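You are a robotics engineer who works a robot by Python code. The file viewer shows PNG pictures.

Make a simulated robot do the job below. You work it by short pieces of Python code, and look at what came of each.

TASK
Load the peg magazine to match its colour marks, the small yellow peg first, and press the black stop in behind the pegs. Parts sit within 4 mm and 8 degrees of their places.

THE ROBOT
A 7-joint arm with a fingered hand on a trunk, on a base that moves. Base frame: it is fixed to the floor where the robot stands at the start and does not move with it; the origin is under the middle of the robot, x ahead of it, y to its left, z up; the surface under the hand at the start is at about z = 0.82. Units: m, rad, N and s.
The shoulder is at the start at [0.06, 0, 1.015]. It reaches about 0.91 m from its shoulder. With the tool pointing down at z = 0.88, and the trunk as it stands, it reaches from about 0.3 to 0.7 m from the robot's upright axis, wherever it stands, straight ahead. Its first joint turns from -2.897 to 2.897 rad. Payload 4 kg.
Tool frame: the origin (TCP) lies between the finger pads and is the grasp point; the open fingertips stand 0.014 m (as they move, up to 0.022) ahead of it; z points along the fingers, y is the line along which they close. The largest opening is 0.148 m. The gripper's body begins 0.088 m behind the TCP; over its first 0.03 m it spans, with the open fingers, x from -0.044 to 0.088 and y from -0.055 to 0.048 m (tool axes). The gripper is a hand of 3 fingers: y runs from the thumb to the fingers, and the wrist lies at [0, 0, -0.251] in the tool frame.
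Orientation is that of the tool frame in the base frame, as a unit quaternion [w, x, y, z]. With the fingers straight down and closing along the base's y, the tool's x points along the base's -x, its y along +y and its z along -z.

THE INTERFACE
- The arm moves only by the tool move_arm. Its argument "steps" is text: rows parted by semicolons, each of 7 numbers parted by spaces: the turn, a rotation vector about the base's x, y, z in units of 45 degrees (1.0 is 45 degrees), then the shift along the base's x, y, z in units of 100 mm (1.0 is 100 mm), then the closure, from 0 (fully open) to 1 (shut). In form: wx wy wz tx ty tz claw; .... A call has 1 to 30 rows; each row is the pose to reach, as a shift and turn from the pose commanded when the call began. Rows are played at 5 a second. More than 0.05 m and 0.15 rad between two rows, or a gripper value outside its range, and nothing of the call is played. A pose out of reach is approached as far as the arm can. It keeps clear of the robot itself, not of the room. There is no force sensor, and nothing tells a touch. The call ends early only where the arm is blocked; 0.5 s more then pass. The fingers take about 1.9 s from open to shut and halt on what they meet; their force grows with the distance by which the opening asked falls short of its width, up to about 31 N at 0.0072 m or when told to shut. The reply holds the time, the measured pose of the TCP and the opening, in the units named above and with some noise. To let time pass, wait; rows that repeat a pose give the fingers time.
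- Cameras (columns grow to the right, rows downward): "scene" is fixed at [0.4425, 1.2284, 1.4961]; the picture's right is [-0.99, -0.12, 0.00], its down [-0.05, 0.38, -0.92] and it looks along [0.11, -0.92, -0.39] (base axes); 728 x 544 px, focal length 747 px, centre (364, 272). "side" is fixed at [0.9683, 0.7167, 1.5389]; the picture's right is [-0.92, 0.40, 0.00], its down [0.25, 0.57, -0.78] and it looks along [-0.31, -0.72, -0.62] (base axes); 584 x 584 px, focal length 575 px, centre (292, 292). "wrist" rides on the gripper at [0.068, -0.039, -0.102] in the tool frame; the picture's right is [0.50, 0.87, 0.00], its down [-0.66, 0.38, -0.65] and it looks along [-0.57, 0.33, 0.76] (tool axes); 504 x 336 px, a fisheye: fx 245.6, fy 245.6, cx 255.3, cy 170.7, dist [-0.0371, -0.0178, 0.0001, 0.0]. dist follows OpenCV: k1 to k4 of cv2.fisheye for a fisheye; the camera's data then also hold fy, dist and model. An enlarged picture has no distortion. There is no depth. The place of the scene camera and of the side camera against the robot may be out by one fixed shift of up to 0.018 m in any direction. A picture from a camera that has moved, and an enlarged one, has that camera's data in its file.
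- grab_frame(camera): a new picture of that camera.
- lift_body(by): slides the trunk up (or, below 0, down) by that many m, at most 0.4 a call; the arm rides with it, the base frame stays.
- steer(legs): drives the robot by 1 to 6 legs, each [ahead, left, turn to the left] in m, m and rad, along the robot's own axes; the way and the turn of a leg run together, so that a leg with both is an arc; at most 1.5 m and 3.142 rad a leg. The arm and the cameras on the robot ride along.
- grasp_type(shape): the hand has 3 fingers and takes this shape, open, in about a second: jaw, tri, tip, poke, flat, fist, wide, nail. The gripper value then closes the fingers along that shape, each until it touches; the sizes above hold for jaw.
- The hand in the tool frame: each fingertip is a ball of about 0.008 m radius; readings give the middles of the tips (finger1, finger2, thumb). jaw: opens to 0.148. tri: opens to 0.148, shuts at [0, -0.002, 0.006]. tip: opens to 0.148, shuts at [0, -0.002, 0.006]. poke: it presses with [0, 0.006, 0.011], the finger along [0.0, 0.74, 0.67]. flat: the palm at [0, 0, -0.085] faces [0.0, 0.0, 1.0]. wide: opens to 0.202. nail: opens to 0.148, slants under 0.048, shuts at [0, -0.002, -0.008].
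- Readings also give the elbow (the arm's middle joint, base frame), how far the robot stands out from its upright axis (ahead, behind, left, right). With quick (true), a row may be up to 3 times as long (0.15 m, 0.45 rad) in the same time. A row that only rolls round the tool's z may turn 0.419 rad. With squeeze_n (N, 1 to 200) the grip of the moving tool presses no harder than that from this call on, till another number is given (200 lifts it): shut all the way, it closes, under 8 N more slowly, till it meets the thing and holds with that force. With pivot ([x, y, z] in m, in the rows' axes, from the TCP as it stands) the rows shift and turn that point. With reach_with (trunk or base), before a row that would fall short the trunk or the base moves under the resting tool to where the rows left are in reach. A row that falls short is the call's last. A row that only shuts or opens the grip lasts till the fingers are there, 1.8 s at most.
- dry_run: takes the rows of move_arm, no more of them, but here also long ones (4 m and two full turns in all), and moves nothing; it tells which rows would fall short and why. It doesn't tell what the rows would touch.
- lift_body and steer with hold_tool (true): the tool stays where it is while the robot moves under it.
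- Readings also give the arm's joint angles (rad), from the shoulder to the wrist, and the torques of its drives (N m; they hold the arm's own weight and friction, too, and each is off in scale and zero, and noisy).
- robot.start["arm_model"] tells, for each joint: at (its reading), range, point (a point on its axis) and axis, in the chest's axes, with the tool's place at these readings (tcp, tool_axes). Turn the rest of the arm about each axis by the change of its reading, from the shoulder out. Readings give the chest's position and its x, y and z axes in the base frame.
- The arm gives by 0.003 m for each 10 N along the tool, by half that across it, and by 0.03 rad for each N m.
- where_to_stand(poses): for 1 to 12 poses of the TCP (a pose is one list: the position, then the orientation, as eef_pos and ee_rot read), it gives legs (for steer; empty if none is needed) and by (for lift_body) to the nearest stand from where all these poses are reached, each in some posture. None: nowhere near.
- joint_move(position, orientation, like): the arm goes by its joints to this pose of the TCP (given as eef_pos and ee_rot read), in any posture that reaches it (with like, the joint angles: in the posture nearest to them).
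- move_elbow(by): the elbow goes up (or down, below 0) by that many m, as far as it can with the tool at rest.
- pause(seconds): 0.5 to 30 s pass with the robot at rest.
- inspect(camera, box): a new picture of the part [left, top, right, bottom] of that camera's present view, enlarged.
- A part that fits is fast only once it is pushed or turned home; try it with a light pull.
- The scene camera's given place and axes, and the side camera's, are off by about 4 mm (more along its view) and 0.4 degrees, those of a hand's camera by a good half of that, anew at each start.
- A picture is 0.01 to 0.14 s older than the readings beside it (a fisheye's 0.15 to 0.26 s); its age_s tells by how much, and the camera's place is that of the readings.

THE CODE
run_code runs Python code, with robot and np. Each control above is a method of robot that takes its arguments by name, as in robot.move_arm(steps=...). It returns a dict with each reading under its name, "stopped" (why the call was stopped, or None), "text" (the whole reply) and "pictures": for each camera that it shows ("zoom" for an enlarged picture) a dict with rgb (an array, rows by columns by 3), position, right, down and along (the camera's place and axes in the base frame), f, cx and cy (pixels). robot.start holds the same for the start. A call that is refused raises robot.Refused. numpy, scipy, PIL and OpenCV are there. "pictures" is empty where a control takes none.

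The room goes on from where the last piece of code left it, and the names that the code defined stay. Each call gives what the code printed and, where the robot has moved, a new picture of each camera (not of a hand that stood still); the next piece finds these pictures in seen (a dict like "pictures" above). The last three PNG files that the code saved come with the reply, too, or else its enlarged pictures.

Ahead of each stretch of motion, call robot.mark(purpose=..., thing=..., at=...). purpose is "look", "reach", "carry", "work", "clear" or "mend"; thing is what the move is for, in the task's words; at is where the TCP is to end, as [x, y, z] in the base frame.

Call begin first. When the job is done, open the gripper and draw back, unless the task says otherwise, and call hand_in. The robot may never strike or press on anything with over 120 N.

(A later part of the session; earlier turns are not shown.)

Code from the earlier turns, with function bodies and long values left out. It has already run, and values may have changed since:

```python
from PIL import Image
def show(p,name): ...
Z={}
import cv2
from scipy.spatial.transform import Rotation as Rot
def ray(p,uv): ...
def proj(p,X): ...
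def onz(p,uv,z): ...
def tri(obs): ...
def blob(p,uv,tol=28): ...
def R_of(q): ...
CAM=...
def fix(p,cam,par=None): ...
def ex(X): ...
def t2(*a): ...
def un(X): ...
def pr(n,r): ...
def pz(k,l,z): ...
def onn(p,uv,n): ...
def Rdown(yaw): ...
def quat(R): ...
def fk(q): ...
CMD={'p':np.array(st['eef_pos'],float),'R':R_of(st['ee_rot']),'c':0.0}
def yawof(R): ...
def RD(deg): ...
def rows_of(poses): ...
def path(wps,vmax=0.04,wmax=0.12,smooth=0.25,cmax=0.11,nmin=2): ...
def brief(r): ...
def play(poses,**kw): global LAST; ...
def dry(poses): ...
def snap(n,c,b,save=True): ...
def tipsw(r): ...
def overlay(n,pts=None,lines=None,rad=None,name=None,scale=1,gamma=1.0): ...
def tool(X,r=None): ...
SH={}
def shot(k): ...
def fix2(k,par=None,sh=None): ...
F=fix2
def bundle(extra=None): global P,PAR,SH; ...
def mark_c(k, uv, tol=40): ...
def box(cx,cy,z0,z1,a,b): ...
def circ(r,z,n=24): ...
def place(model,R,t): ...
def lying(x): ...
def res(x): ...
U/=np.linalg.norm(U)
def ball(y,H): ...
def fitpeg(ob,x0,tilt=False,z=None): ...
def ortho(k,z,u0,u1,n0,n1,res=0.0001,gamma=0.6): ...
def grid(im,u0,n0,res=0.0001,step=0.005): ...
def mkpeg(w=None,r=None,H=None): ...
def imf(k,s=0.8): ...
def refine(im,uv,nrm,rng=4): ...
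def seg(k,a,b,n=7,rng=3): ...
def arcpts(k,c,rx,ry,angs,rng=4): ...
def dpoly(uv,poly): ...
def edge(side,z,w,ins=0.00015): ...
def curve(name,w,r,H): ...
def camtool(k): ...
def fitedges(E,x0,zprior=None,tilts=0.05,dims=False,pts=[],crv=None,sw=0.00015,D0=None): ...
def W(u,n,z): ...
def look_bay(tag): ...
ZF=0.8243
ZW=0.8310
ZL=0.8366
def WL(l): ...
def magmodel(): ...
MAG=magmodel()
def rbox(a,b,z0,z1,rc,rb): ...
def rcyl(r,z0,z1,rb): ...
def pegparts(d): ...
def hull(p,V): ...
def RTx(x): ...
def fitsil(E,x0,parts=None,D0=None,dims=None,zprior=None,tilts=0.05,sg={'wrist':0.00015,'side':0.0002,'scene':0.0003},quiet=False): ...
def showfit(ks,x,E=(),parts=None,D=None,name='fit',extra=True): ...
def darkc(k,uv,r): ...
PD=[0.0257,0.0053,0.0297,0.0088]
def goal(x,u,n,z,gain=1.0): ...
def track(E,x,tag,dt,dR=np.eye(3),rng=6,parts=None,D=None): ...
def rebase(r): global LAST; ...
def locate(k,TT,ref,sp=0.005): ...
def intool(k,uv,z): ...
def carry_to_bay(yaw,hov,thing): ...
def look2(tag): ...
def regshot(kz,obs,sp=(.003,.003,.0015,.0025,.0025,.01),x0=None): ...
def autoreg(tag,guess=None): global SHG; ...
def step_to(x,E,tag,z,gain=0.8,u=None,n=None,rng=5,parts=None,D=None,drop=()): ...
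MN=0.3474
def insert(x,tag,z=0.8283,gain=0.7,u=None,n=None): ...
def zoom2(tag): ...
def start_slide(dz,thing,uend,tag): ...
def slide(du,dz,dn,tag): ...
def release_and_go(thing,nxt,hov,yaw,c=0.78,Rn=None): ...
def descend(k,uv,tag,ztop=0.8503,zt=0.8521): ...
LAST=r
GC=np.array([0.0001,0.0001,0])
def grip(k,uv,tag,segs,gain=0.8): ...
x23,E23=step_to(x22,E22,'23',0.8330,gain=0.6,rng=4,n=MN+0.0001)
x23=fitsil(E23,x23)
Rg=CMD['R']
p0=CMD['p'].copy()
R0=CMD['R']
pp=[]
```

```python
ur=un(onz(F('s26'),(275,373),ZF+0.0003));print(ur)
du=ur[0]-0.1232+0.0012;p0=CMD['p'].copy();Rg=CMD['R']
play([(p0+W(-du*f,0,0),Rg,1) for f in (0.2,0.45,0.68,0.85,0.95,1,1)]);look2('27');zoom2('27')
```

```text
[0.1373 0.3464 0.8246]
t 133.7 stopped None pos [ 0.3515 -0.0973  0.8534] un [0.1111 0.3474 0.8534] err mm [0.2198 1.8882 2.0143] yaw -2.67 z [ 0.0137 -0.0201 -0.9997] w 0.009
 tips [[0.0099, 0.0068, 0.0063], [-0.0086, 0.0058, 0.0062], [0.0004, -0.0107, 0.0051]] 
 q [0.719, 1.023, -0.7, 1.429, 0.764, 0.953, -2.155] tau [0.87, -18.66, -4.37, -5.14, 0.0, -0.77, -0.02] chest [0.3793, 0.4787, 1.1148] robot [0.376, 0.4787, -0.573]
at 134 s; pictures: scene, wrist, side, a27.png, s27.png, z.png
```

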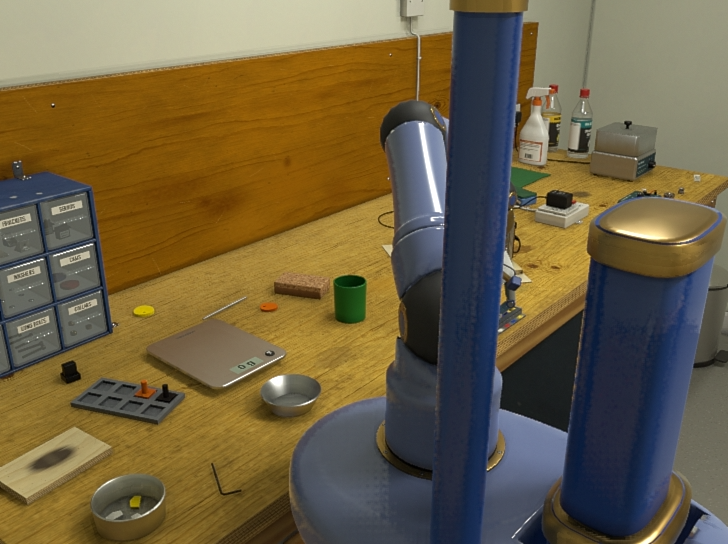

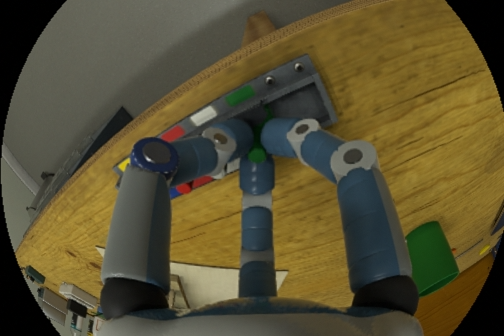

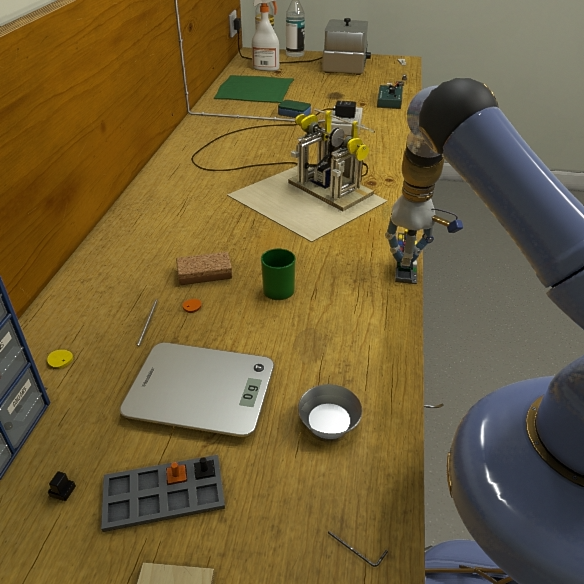

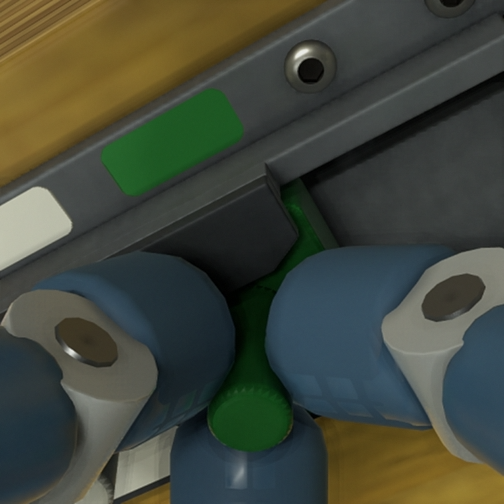

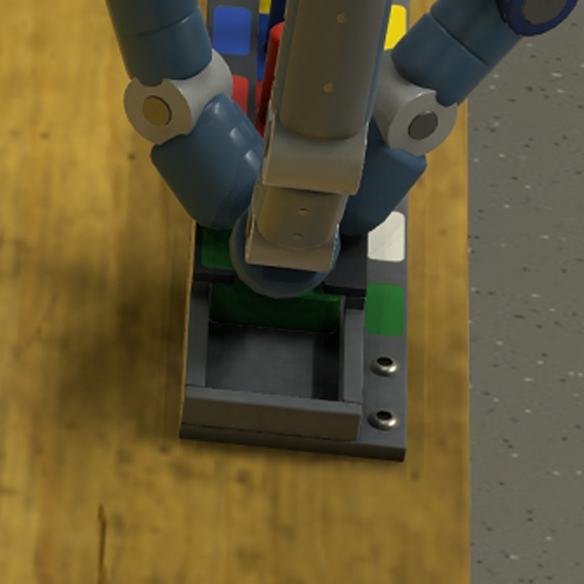

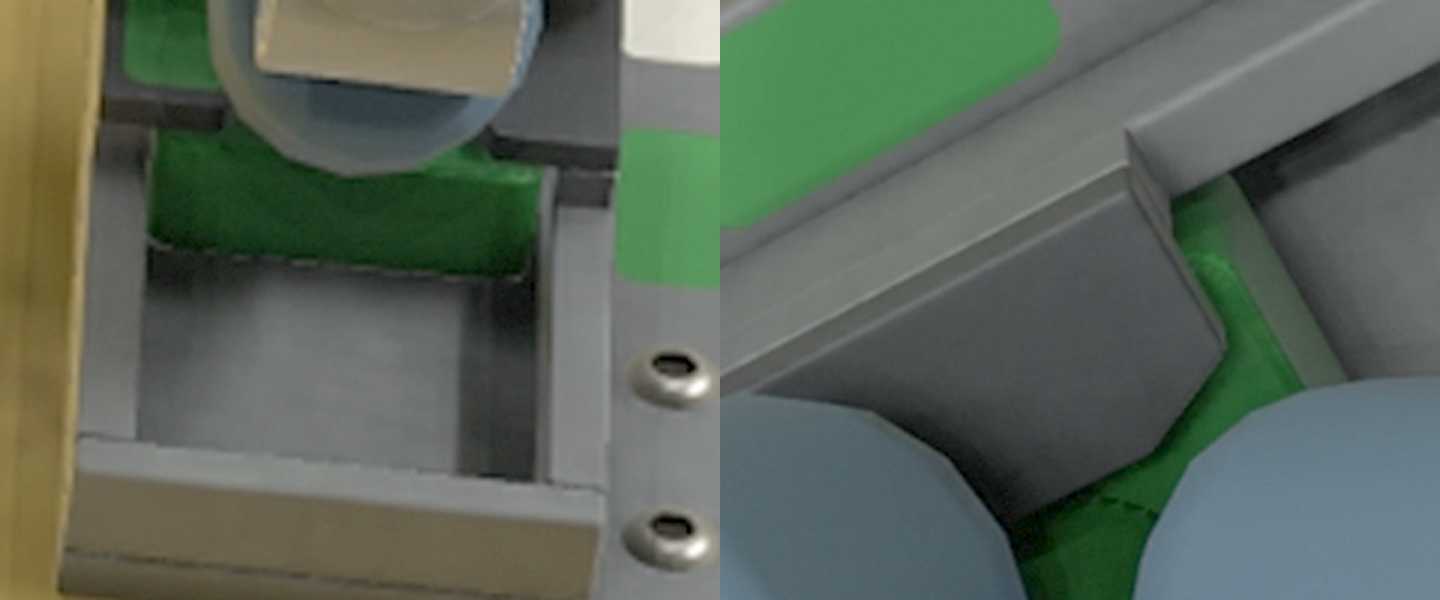

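```python
snap('m27','wrist',[150,45,345,190],save=False)
obs=[('a27',P['m10'],darkc('a27',(311,70),15),1.5)]
regshot('a27',obs)
for i in (9,8):
    uv=proj(F('m27'),P['m%d'%i])[0];c,ar=mark_c('m27',uv,45);obs.append(('m27',P['m%d'%i],c,0.5 if i==9 else 1))
uv=proj(F('m27'),P['m11'])[0];obs.append(('m27',P['m11'],darkc('m27',uv,7),0.8))
regshot('a27',obs)
print('green rear bottom',[un(onz(F('a27'),q,ZF+0.0003)) for q in seg('a27',(305,185),(335,240),3)],un(onz(F('s27'),(275,328.5),ZF)))
snap('st1','side',[35,460,90,515]);snap('st2','scene',[45,350,97,392])
def stopparts(d): return {'b':rbox(d[0],d[1],0,d[2],0.0009,0.0008),'s':rbox(d[3],d[4],d[2]-0.002,d[5],0.0009,0.0008)}
ES=[('st1','b',seg('st1',(136,347),(152,388),4,4)),('st1','b',seg('st1',(172,400),(315,437),6,5)),('st1','b',seg('st1',(340,425),(430,292),6,5)),('st1','b',seg('st1',(420,235),(434,268),4,4)),('st1','b',seg('st1',(367,211),(408,223),4,4)),('st1','b',seg('st1',(137,331),(158,301),3,4)),
('st1','s',seg('st1',(153,240),(238,124),6,4)),('st1','s',seg('st1',(255,119),(318,137),4,4)),('st1','s',seg('st1',(331,150),(355,203),4,4)),('st1','s',seg('st1',(149,262),(160,288),3,4)),
('st2','b',seg('st2',(224,310),(231,362),4,4)),('st2','b',seg('st2',(330,441),(488,384),6,4)),('st2','b',seg('st2',(490,315),(497,368),4,4)),('st2','b',seg('st2',(454,275),(483,300),3,4)),('st2','b',seg('st2',(230,294),(248,288),3,4)),
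('st2','s',seg('st2',(246,179),(375,133),6,4)),('st2','s',seg('st2',(398,136),(426,160),3,4)),('st2','s',seg('st2',(432,178),(446,262),4,4)),('st2','s',seg('st2',(237,195),(251,278),4,4))]
xs=fitsil(ES,[1.072,0.165,0.821,np.radians(51),0,0],parts=stopparts,D0=[0.0257,0.0268,0.011,0.02,0.013,0.031],dims=0.003,tilts=0.002)
print(xs[:3],np.degrees(xs[3]))
showfit(['st1','st2'],xs,ES,parts=stopparts,extra=False)
```

```text
shot corr [ 0.5891 -0.4082  0.0674 -0.0038 -0.0131 -0.1864] res [0. 0.]
shot corr [ -8.0453   1.9469  13.0884   4.9409  -1.404  -51.7896] res [ 20.2   2.  -35.2  -2.9  30.3   1.1   8.9   2.1]
green rear bottom [array([0.1189, 0.3365, 0.8246]), array([0.1186, 0.3414, 0.8246]), array([0.1184, 0.3465, 0.8246])] [0.1218 0.3468 0.8243]
un mm [726.1421 808.5173 818.2494] yaw-mag -7.04 tilt about u,n [0.0362 0.0251] dims [25.9971 26.1299 12.8013 21.4231 13.363  32.3784] rms 0.89
  res [('st1', 'b', 0.07, 0.05), ('st1', 'b', -0.19, 0.37), ('st1', 'b', -0.08, 0.06), ('st1', 'b', 0.06, 0.03), ('st1', 'b', 0.21, 0.02), ('st1', 'b', -0.15, 0.01), ('st1', 's', 0.0, 0.04), ('st1', 's', 0.14, 0.03), ('st1', 's', 0.09, 0.02), ('st1', 's', -0.06, 0.03), ('st2', 'b', 0.36, 0.0), ('st2', 'b', 0.33, 0.06), ('st2', 'b', -0.32, 0.04), ('st2', 'b', -0.21, 0.03), ('st2', 'b', -0.02, 0.02), ('st2', 's', -0.02, 0.03), ('st2', 's', -0.31, 0.01), ('st2', 's', -0.38, 0.02), ('st2', 's', 0.2, 0.03)]
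[1.0742 0.1647 0.8182] 49.744036112708905
at 134 s; pictures: st1.png, st2.png, fit.png
```

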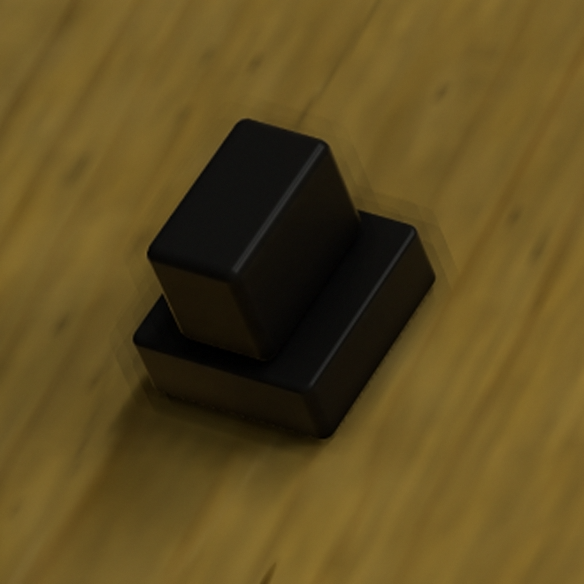

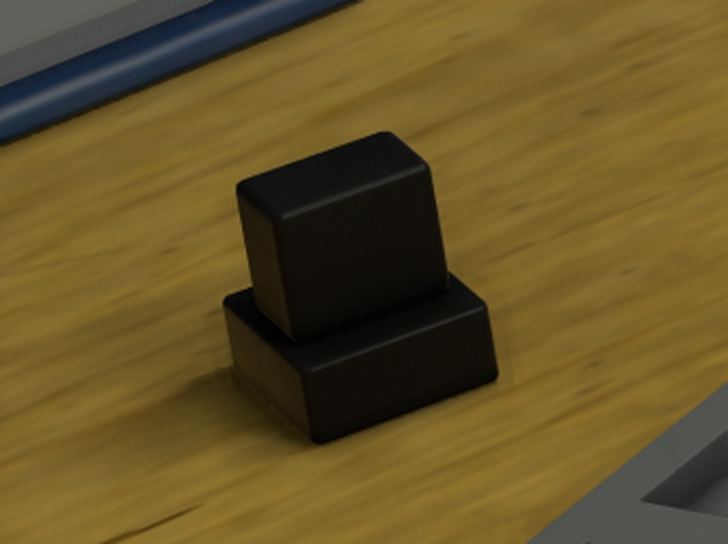

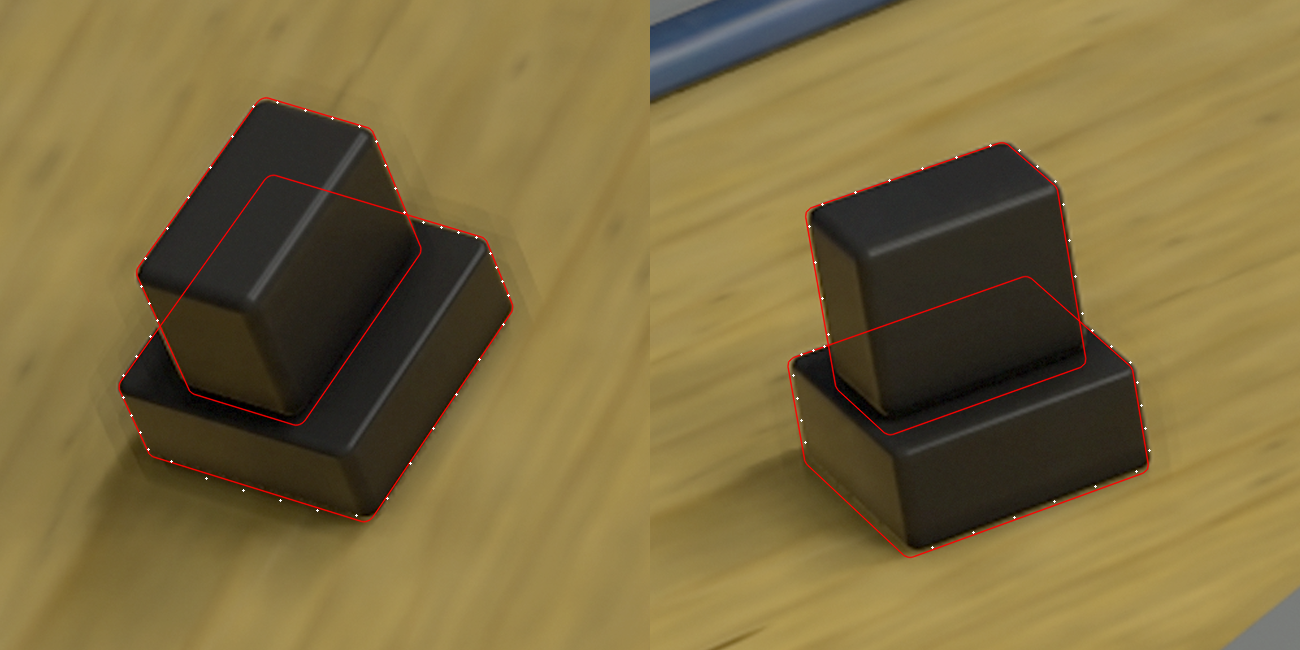

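```python
SH.pop(shot('a27'),None)
L=[]
for n_,col in [(0.34,(255,0,0)),(0.38,(0,255,0)),(0.42,(0,0,255))]:
    L.append((np.array([W(u,n_,0.28) for u in np.linspace(0.1,1.0,19)]),col))
overlay('w4',lines=L,scale=2.5,gamma=0.7)
Z['sd']=seen['side'];CAM['sd']='side';Z['sc']=seen['scene'];CAM['sc']='scene'
snap('ch','side',[384,360,584,584]);snap('ch2','scene',[200,400,440,544])
print(LAST['text'])
```

```text
time_s: 133.7
eef_pos: [0.3515, -0.0973, 0.8534]
ee_rot: [0.012, 0.723, 0.69, -0.002]
grip_width: 0.009
shape: jaw
fingertips: [[0.0099, 0.0068, 0.0063], [-0.0086, 0.0058, 0.0062], [0.0004, -0.0107, 0.0051]]
joint angles: [0.719, 1.023, -0.7, 1.429, 0.764, 0.953, -2.155]
joint torques: [0.87, -18.66, -4.37, -5.14, 0.0, -0.77, -0.02]
elbow: [0.486, 0.1517, 1.2677]
joints allow a turn about the tool's z of: [5.411, -1.92]
trunk travel left (down, up): [-0.55, 0.04]
robot x, y, heading: [0.376, 0.4787, -0.573]
stands out: [0.356, 0.353, 0.324, 0.547]
chest position: [0.3793, 0.4787, 1.1148]
chest axes: [[0.8403, -0.5421, 0.0], [0.5421, 0.8403, -0.0003], [0.0002, 0.0002, 1.0]]
at 134 s; pictures: w4.png, ch.png, ch2.png
```

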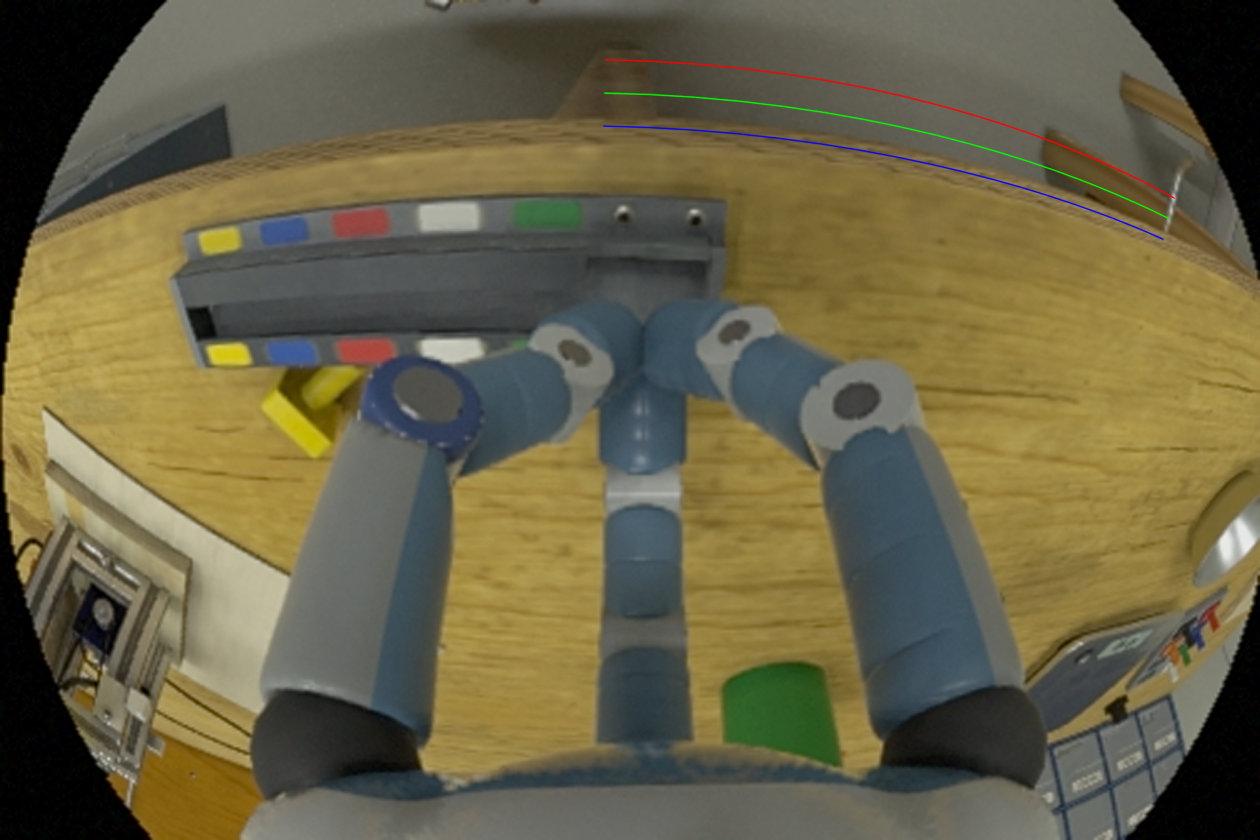

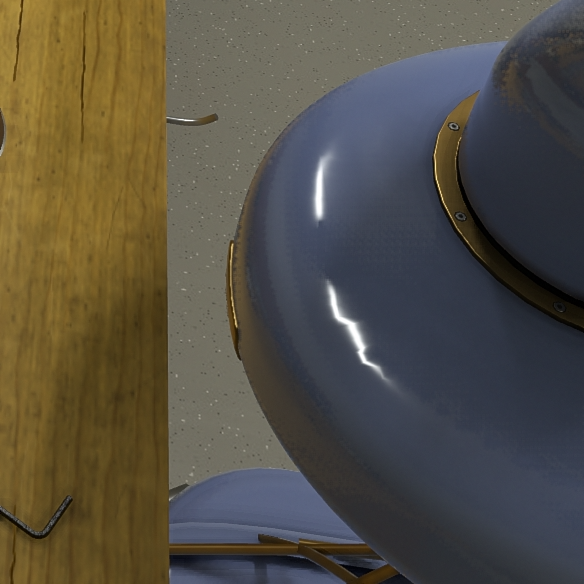

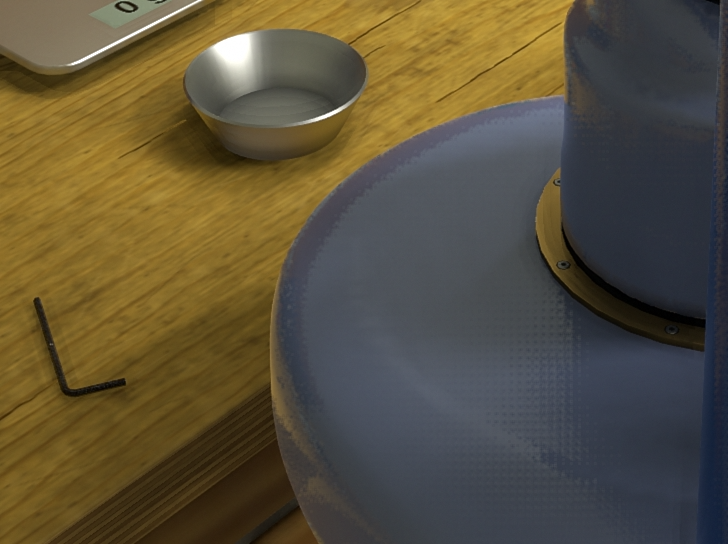

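```python
print(xs, GC, list(Z.keys())[:200])
r=robot.grab_frame(camera='scene');Image.fromarray(np.asarray(r['pictures']['scene']['rgb'])).save('sc.png')
r=robot.grab_frame(camera='side');Image.fromarray(np.asarray(r['pictures']['side']['rgb'])).save('sd.png')
r=robot.grab_frame(camera='wrist');Image.fromarray(np.asarray(r['pictures']['wrist']['rgb'])).save('wr.png')
```

```text
[1.0742 0.1647 0.8182 0.8682 0.0006 0.0004 0.026  0.0261 0.0128 0.0214 0.0134 0.0324] [0.0001 0.0001 0.    ] ['mag', 'tray', 'yel', 'mag2', 'tray2', 'yel2', 'magw', 'yelw', 'tin', 'h1', 'h2', 'stop', 'stop2', 'under', 'trayz', 'tray2z', 'mach', 'base', 'mach2', 'wunder', 's_scene', 's_side', 's_wrist', 'basew', 'bases', 'shelf', 'w1', 'w1z', 'h3', 'h4', 'w2z', 'h5', 'h6', 'w3z', 'h7', 'h8', 'w4z', 'h9', 'h10', 'w5z', 'h11', 'h12', 'w4', 'w6z', 'w7z', 'w8z', 'h13', 'h14', 'w9z', 'w9', 'w10z', 'h15', 'h16', 'w11z', 'h17', 'h18', 'w12z', 'h19', 'h20', 'w13z', 'h21', 'h22', 'w14z', 'w15z', 'h23', 'h24', 'w16z', 'h25', 'h26', 'W1', 'a1', 's1', 'c1', 'm1', 'W2', 'a2', 's2', 'c2', 'm2', 'W3', 'a3', 's3', 'c3', 'm3', 'W4', 'a4', 's4', 'c4', 'a5', 's5', 'c5', 't1', 'ts1', 'tc1', 't2', 'tc2', 't3', 'tc3', 'a6', 's6', 'm6', 'a7', 's7', 'm7', 'a8', 's8', 'a9', 's9', 'a10', 's10', 't4', 'ms', 't5', 't6', 't7', 'tc7', 't8', 'tc8', 't9', 'tc9', 'a11', 's11', 'm11', 'a12', 's12', 'm12', 'a13', 's13', 'a14', 's14', 'a15', 's15', 't10', 'stw', 't11', 't12', 'tc12', 'a16', 's16', 'm16', 'a17', 's17', 'm17', 'a18', 's18', 'a19', 's19', 'a20', 's20', 'a21', 's21', 't13', 't14', 't15', 'tc15', 'a22', 's22', 'm22', 'a23', 's23', 'm23', 'a24', 's24', 'a25', 's25', 'a26', 's26', 'a27', 's27', 'm27', 'st1', 'st2', 'sd', 'sc', 'ch', 'ch2']
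at 134 s; pictures: sc.png, sd.png, wr.png
```

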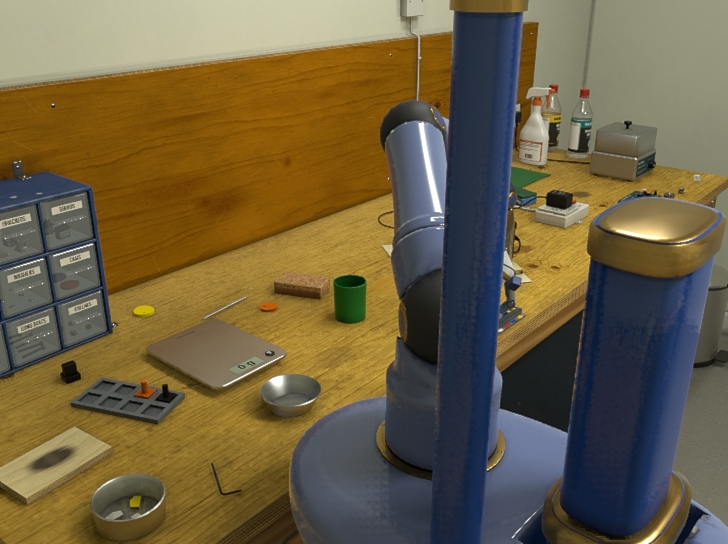

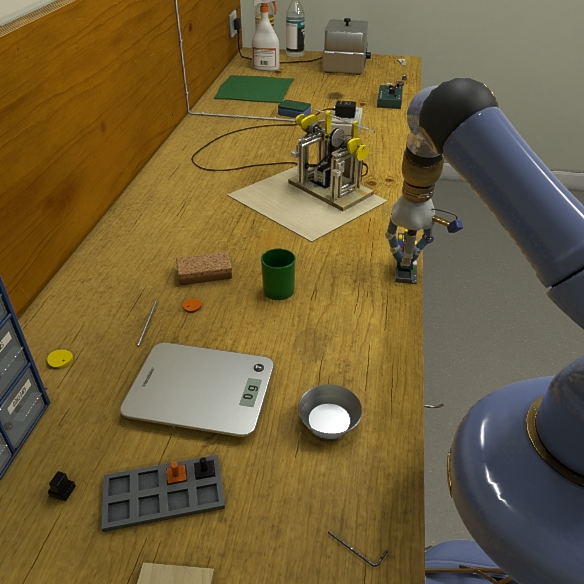

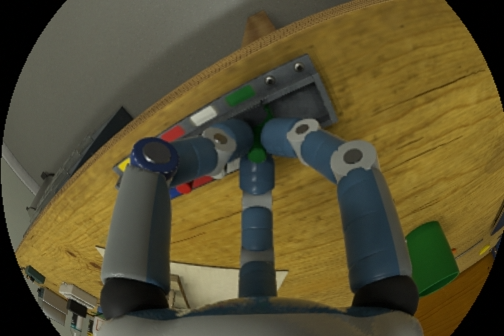

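```python
p0=CMD['p'].copy();Rg=CMD['R'].copy();c=0.78
robot.mark(purpose='clear',thing='green peg',at=list(p0+W(0.004,0.002,0.034)))
play([(p0,Rg,c),(p0+[0,0,0.002],Rg,c),(p0+[0,0,0.01],Rg,c),(p0+[0,0,0.022],Rg,c),(p0+W(0.003,0.0015,0.031),Rg,c),(p0+W(0.004,0.002,0.034),Rg,c)])
snap('a28','wrist',[205,70,330,195]);snap('s28','side',[378,240,434,296]);snap('m28','wrist',[100,45,330,230])
```

```text
t 136.4 stopped None pos [ 0.3555 -0.0972  0.8854] un [0.1134 0.3507 0.8854] err mm [ 0.3556 -0.2629  0.0143] yaw -2.67 z [ 0.0122 -0.0215 -0.9997] w 0.0324
 tips [[0.0205, 0.0115, 0.0068], [-0.0209, 0.0116, 0.0061], [0.0001, -0.0234, 0.0064]] 
 q [0.686, 0.967, -0.744, 1.442, 0.742, 1.004, -2.138] tau [-0.01, -17.84, -3.54, -4.82, -0.08, 0.14, 0.06] chest [0.3791, 0.4782, 1.1143] robot [0.3759, 0.4787, -0.573]
at 136 s; pictures: scene, wrist, side, a28.png, s28.png, m28.png
```

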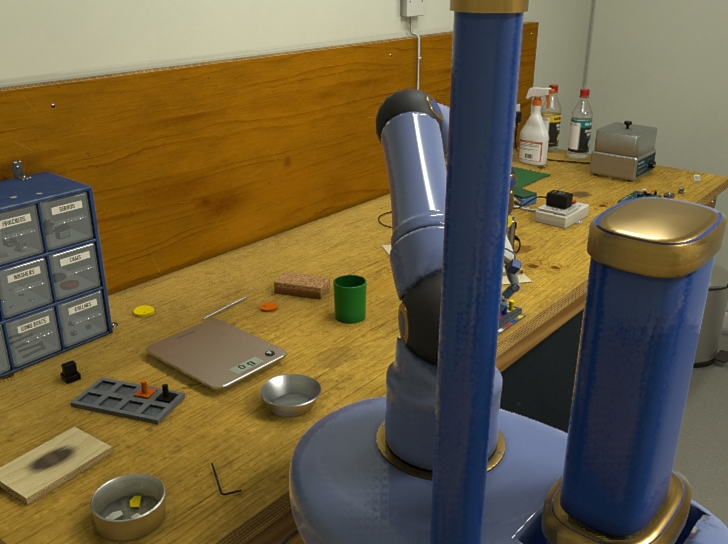

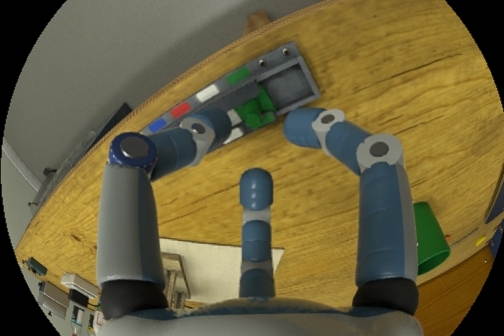

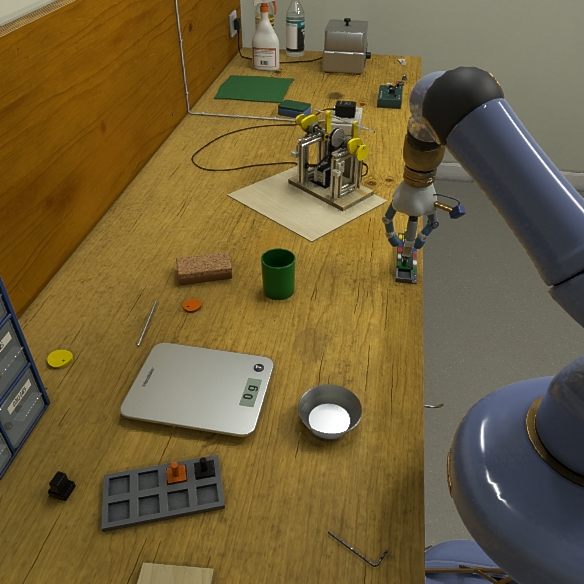

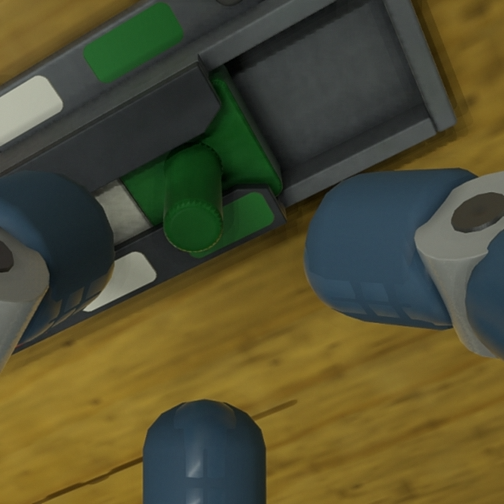

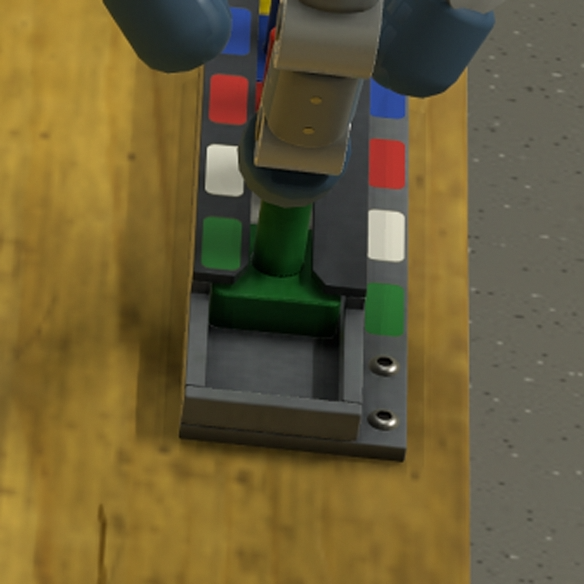

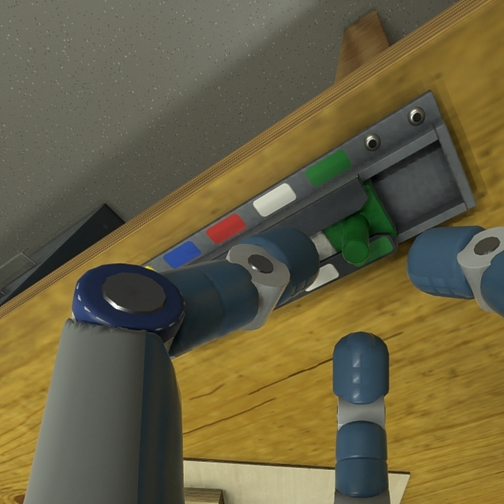

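```python
snap('b28','wrist',[225,35,335,145]);
print(shot('a28'),shot('b28'),shot('m28'))
overlay('b28',lines=[(l,(0,255,255)) for l in MAG.values()],scale=2,gamma=0.6)
im=(255*(np.asarray(Z['b28']['rgb'])/255.)**0.6).astype(np.uint8);Image.fromarray(cv2.resize(im,None,fx=2,fy=2,interpolation=cv2.INTER_CUBIC)).save('raw.png')
print(proj(F('b28'),[P['m10'],P['m11'],P['m9']]))
```

```text
(np.float64(0.3176), np.float64(-0.0246), np.float64(0.9859)) (np.float64(0.3176), np.float64(-0.0246), np.float64(0.9859)) (np.float64(0.3176), np.float64(-0.0246), np.float64(0.9859))
[[163.7813 175.0477]
 [261.8513 117.365 ]
 [ 66.1006 231.828 ]]
at 136 s; pictures: b28.png, raw.png
```

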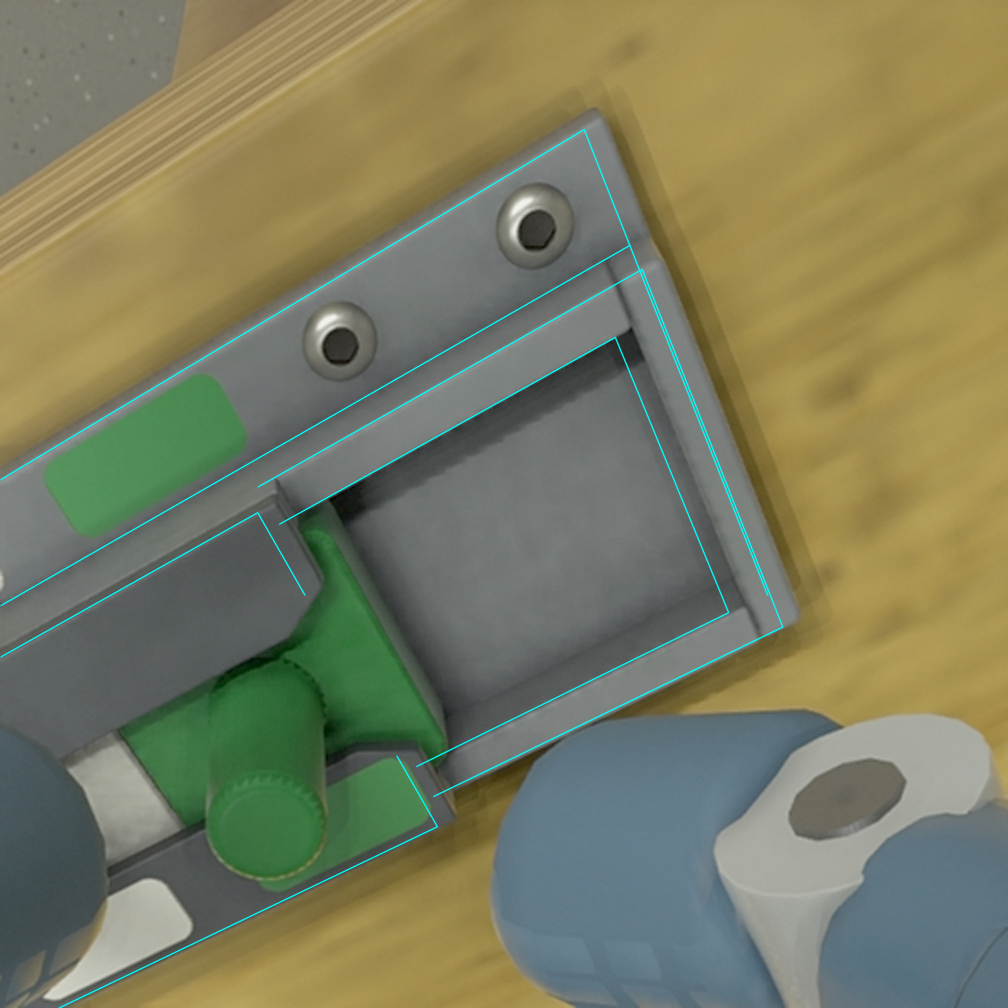

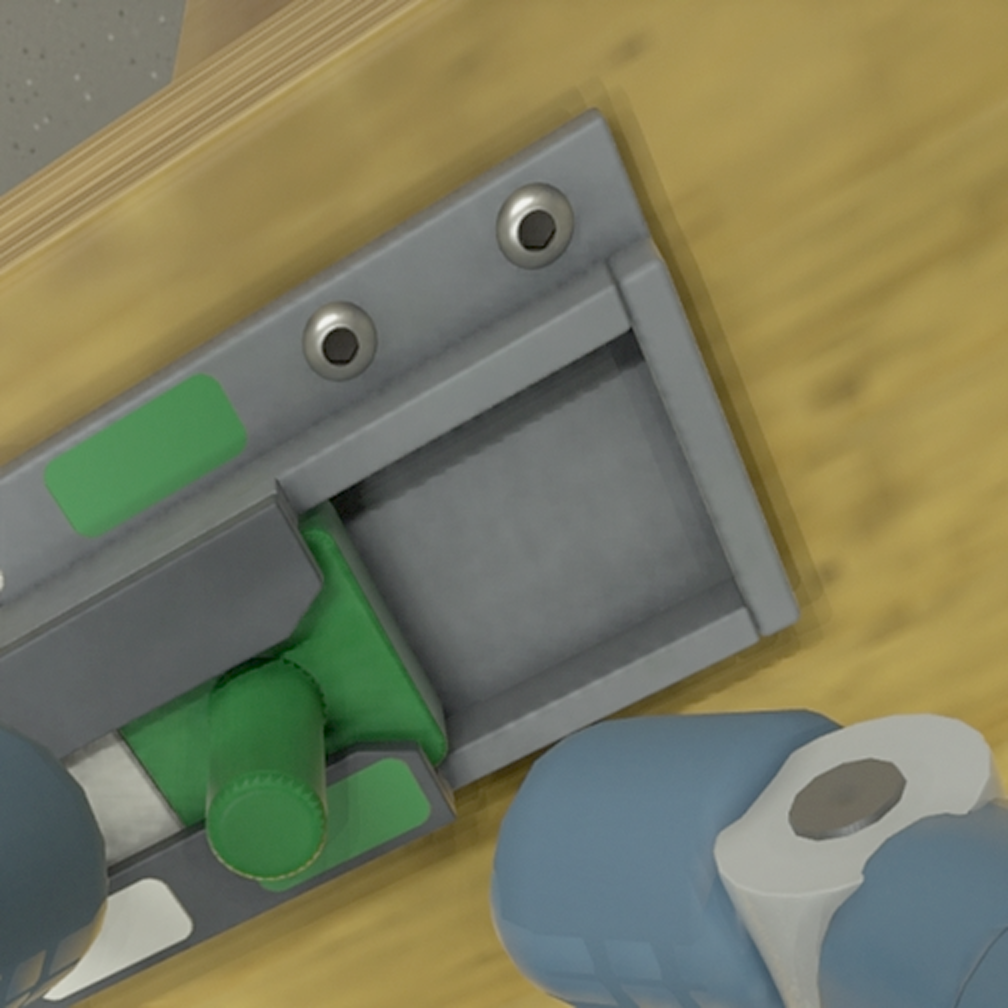

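```python
k='b28'
obs=[(k,P['m10'],darkc(k,(170,173),15),1.0),(k,P['m11'],darkc(k,(268.5,114.5),15),1.0)]
c9,ar=mark_c(k,np.array([72,227.]),60);print(c9,ar)
regshot(k,obs+[(k,P['m9'],np.array([72.3,227.2]),1.0)])
def uu(k,pts,z,sc=2):
    for q in pts: print(q,un(onz(F(k),(np.array(q)+0.5)/sc-0.5,z))*1000)
print('green bottom');uu(k,[(352,523),(400,615),(443,700)],ZF)
print('green top');uu(k,[(330,535),(385,640),(441,740)],ZF+0.0075)
print('green front top');uu(k,[(120,732),(180,825)],ZF+0.0075)
print('end wall top');uu(k,[(632,328),(747,605)],ZW)
print('end wall bottom');uu(k,[(612,365),(708,590)],ZF)
print('lip end');uu(k,[(276,495),(322,580),(415,745),(455,815)],ZL)
print('stem top');uu(k,[(266,828)],0.854)
print(PD)
```

```text
[207.4001 334.1843] 110465
shot corr [-0.5753 -0.6751 -0.0007 -0.3802  0.179  11.9569] res [ 0.3 -2.6 -0.4  0.8  0.1  1.8]
green bottom
(352, 523) [124.6679 339.2482 824.3   ]
(400, 615) [124.6566 349.1669 824.3   ]
(443, 700) [124.5306 358.9188 824.3   ]
green top
(330, 535) [123.6612 336.4723 831.8   ]
(385, 640) [123.5774 347.387  831.8   ]
(441, 740) [123.7894 358.8142 831.8   ]
green front top
(120, 732) [ 97.7662 343.6321 831.8   ]
(180, 825) [ 97.6329 354.8546 831.8   ]
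end wall top
(632, 328) [152.8393 333.4239 831.    ]
(747, 605) [153.3907 360.3481 831.    ]
end wall bottom
(612, 365) [150.3924 337.7608 824.3   ]
(708, 590) [150.8444 360.7214 824.3   ]
lip end
(276, 495) [122.0885 329.5558 836.6   ]
(322, 580) [122.0579 337.8154 836.6   ]
(415, 745) [122.2892 355.6487 836.6   ]
(455, 815) [122.442  363.9868 836.6   ]
stem top
(266, 828) [111.2025 347.6448 854.    ]
[0.0257, 0.0053, 0.0297, 0.0088]
at 136 s; pictures: none, as the robot has not moved
```

```python
robot.mark(purpose='reach',thing='black stop',at=[1.0742,0.1655,0.850])
r=robot.lift_body(by=0.03);rebase(r)
if not r['stopped']:
    r=robot.steer(legs=[[0.062,0,0]]);rebase(r);print(r['text'])
print(un(np.array(list(r['robot x, y, heading'][:2])+[0])))
```

```text
t 137.5 stopped None pos [ 0.354  -0.0977  0.9158] un [0.1122 0.3497 0.9158] err mm [0. 0. 0.] yaw -2.67 z [ 0.0122 -0.0215 -0.9997] w 0.0324
 tips [[0.0205, 0.0115, 0.0068], [-0.0209, 0.0116, 0.0061], [0.0001, -0.0234, 0.0064]] 
 q [0.682, 0.969, -0.75, 1.442, 0.749, 1.009, -2.142] tau [-0.27, -18.65, -3.74, -4.69, -0.08, 0.12, 0.02] chest [0.3789, 0.4795, 1.1449] robot [0.3759, 0.4787, -0.573]
t 138.8 stopped None pos [ 0.4076 -0.1321  0.9159] un [0.1127 0.4134 0.9159] err mm [0. 0. 0.] yaw -2.67 z [ 0.0122 -0.0215 -0.9997] w 0.0324
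 tips [[0.0205, 0.0115, 0.0068], [-0.0209, 0.0116, 0.0061], [0.0001, -0.0234, 0.0064]] 
 q [0.682, 0.969, -0.75, 1.442, 0.749, 1.009, -2.142] tau [-0.04, -18.39, -3.69, -4.43, -0.05, 0.12, 0.05] chest [0.432, 0.4428, 1.1451] robot [0.4312, 0.4442, -0.574]
time_s: 138.8
eef_pos: [0.4076, -0.1321, 0.9159]
ee_rot: [0.012, 0.723, 0.69, -0.003]
grip_width: 0.0324
shape: jaw
fingertips: [[0.0205, 0.0115, 0.0068], [-0.0209, 0.0116, 0.0061], [0.0001, -0.0234, 0.0064]]
joint angles: [0.682, 0.969, -0.75, 1.442, 0.749, 1.009, -2.142]
joint torques: [-0.04, -18.39, -3.69, -4.43, -0.05, 0.12, 0.05]
elbow: [0.5469, 0.1256, 1.3138]
trunk travel left (down, up): [-0.579, 0.011]
robot x, y, heading: [0.4312, 0.4442, -0.574]
stands out: [0.357, 0.326, 0.323, 0.544]
chest position: [0.432, 0.4428, 1.1451]
chest axes: [[0.8403, -0.5422, -0.0004], [0.5422, 0.8403, 0.0001], [0.0003, -0.0003, 1.0]]
[0.6078 0.1175 0.    ]
at 139 s; pictures: scene, wrist, side
```

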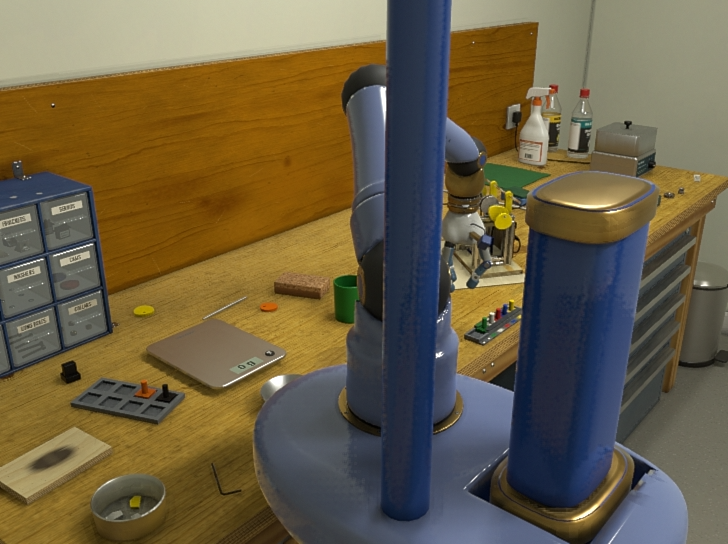

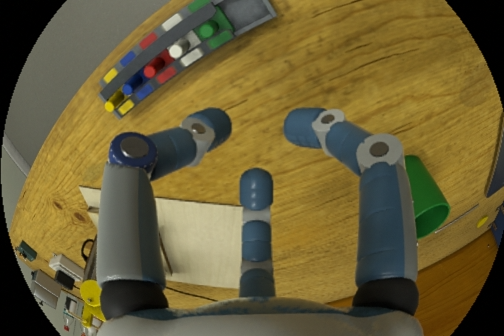

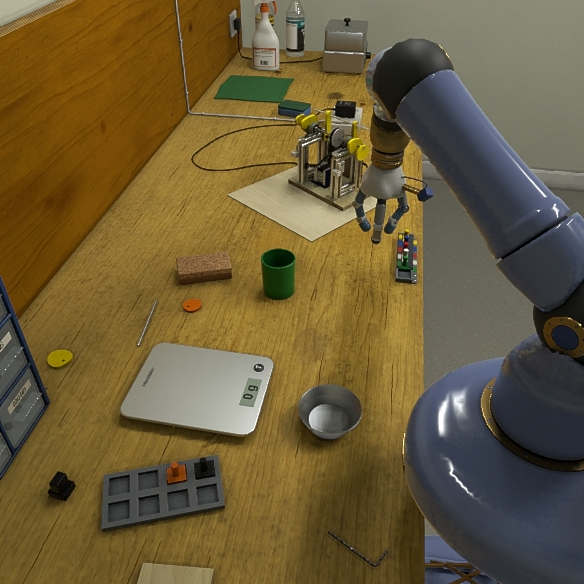

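```python
snap('cab_c','scene',[0,150,260,410]);snap('cab_s','side',[0,280,240,520])
snap('hc_s','side',[345,140,455,250]);
```

```text
at 139 s; pictures: cab_c.png, cab_s.png, hc_s.png
```

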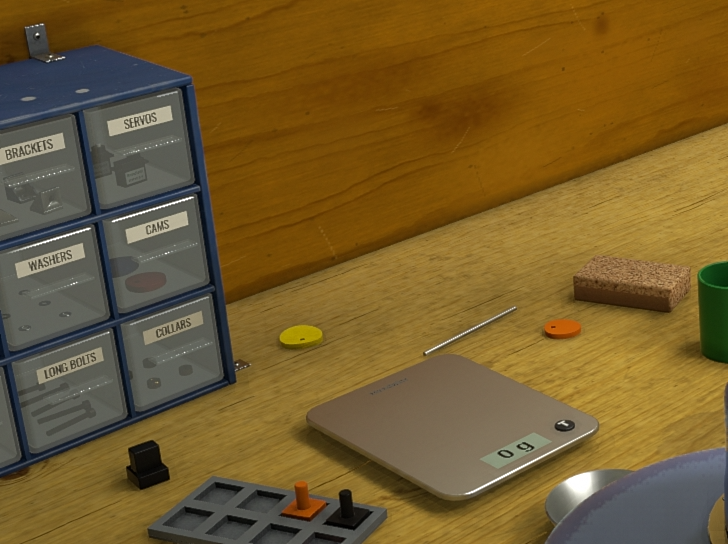

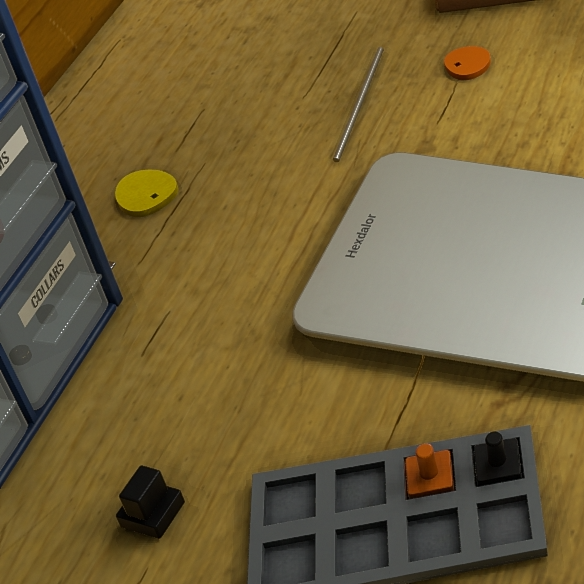

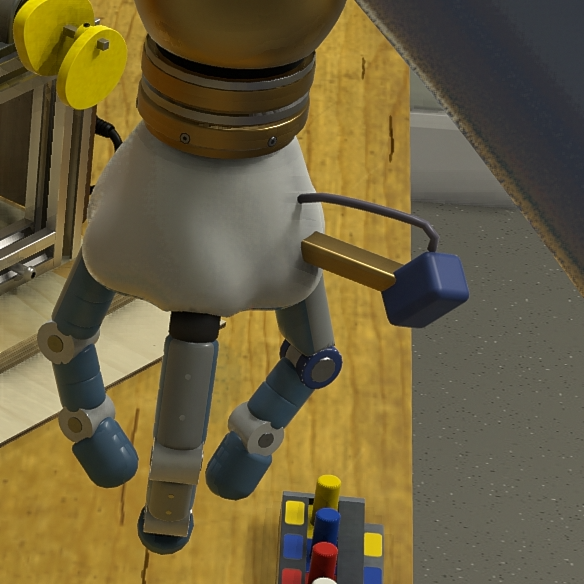

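```python
for k,pts in [('cab_c',[(235,383),(130,424),(0,476)]),('cab_s',[(121,304),(42,420),(0,487)])]:
    for q in pts: print(k,q,un(onz(F(k),q,0.821)))
X,e=t2(('cab_c',(218,287)),('cab_s',(75,205)));print(un(X),e)
X,e=t2(('cab_c',(201,188)),('cab_s',(27,87)));print(un(X),e)
X,e=t2(('cab_c',(116,322)),('cab_s',(-10,335)));print(un(X),e)
Rt=R_of(LAST['ee_rot']);tc=np.array(LAST['eef_pos'])
cam=tc+Rt@np.array([0.068,-0.039,-0.102]);print('cam px',proj(F('hc_s'),cam),'tcp px',proj(F('hc_s'),tc))
p=F('hc_s');sc=p['f']/((cam-p['position'])@p['along']);print('px/mm',sc/1000)
for yaw in (-130.3,):
    Rg=RD(yaw);g=np.array([1.0742,0.1647,0.85])
    for v in ([0.068,-0.039,-0.102],[0.089,-0.051,-0.115],[0.095,-0.04,-0.115],[0.08,-0.062,-0.115]): print(un(g+Rg@np.array(v)))
```

```text
cab_c (235, 383) [0.5831 0.9028 0.821 ]
cab_c (130, 424) [0.688  0.9047 0.821 ]
cab_c (0, 476) [0.8051 0.9049 0.821 ]
cab_s (121, 304) [0.5859 0.9032 0.821 ]
cab_s (42, 420) [0.6792 0.9053 0.821 ]
cab_s (0, 487) [0.7265 0.9044 0.821 ]
[0.5871 0.9049 0.9185] [np.float64(2.2), np.float64(2.2)]
[0.5887 0.905  1.0158] [np.float64(1.3), np.float64(1.3)]
[0.6921 0.8947 0.924 ] [np.float64(2.8), np.float64(2.8)]
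cam px [[392.8901 310.8589]] tcp px [[170.0592 473.7175]]
px/mm 2.8608837622372367
[0.7565 0.8808 0.952 ]
[0.7658 0.9031 0.965 ]
[0.7542 0.9077 0.965 ]
[0.7778 0.8956 0.965 ]
at 139 s; pictures: none, as the robot has not moved
```

```python
SY=49.7
ax=np.array([np.cos(np.radians(SY)),np.sin(np.radians(SY)),0])
hov=np.array([1.0742,0.1655,0.886])+0.0015*ax
yaw=SY-60;c=0.78
pp=path([(W(0.34,0.47,0.916),RD(-4),c),(W(0.62,0.69,0.912),RD(-8),c),(hov+[0,0,0.012],RD(yaw),c),(hov,RD(yaw),c,0.012)],vmax=0.047,smooth=0.22);pp.append(pp[-1])
r=dry(pp+[(hov-[0,0,0.036],RD(yaw),c)])
print(np.round([un(p[0]) for p in pp],3))
print(un(onz(F('s_side'),(278,290),0.821)) if 's_side' in Z else '')
```

```text
21 every row is in reach
fingertips at the last pose, as now bent (base frame): [[1.091, 0.185, 0.844], [1.084, 0.144, 0.844], [1.052, 0.171, 0.844]]
[[0.126 0.417 0.916]
 [0.163 0.426 0.916]
 [0.208 0.437 0.916]
 [0.253 0.448 0.916]
 [0.298 0.459 0.916]
 [0.34  0.475 0.916]
 [0.379 0.5   0.915]
 [0.415 0.529 0.915]
 [0.451 0.558 0.914]
 [0.488 0.586 0.914]
 [0.524 0.615 0.913]
 [0.561 0.644 0.913]
 [0.597 0.672 0.912]
 [0.631 0.703 0.91 ]
 [0.663 0.737 0.906]
 [0.694 0.771 0.902]
 [0.719 0.799 0.897]
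 [0.728 0.808 0.889]
 [0.728 0.808 0.886]
 [0.728 0.808 0.886]]
[0.2267 0.5974 0.821 ]
at 139 s; pictures: scene, wrist, side
```

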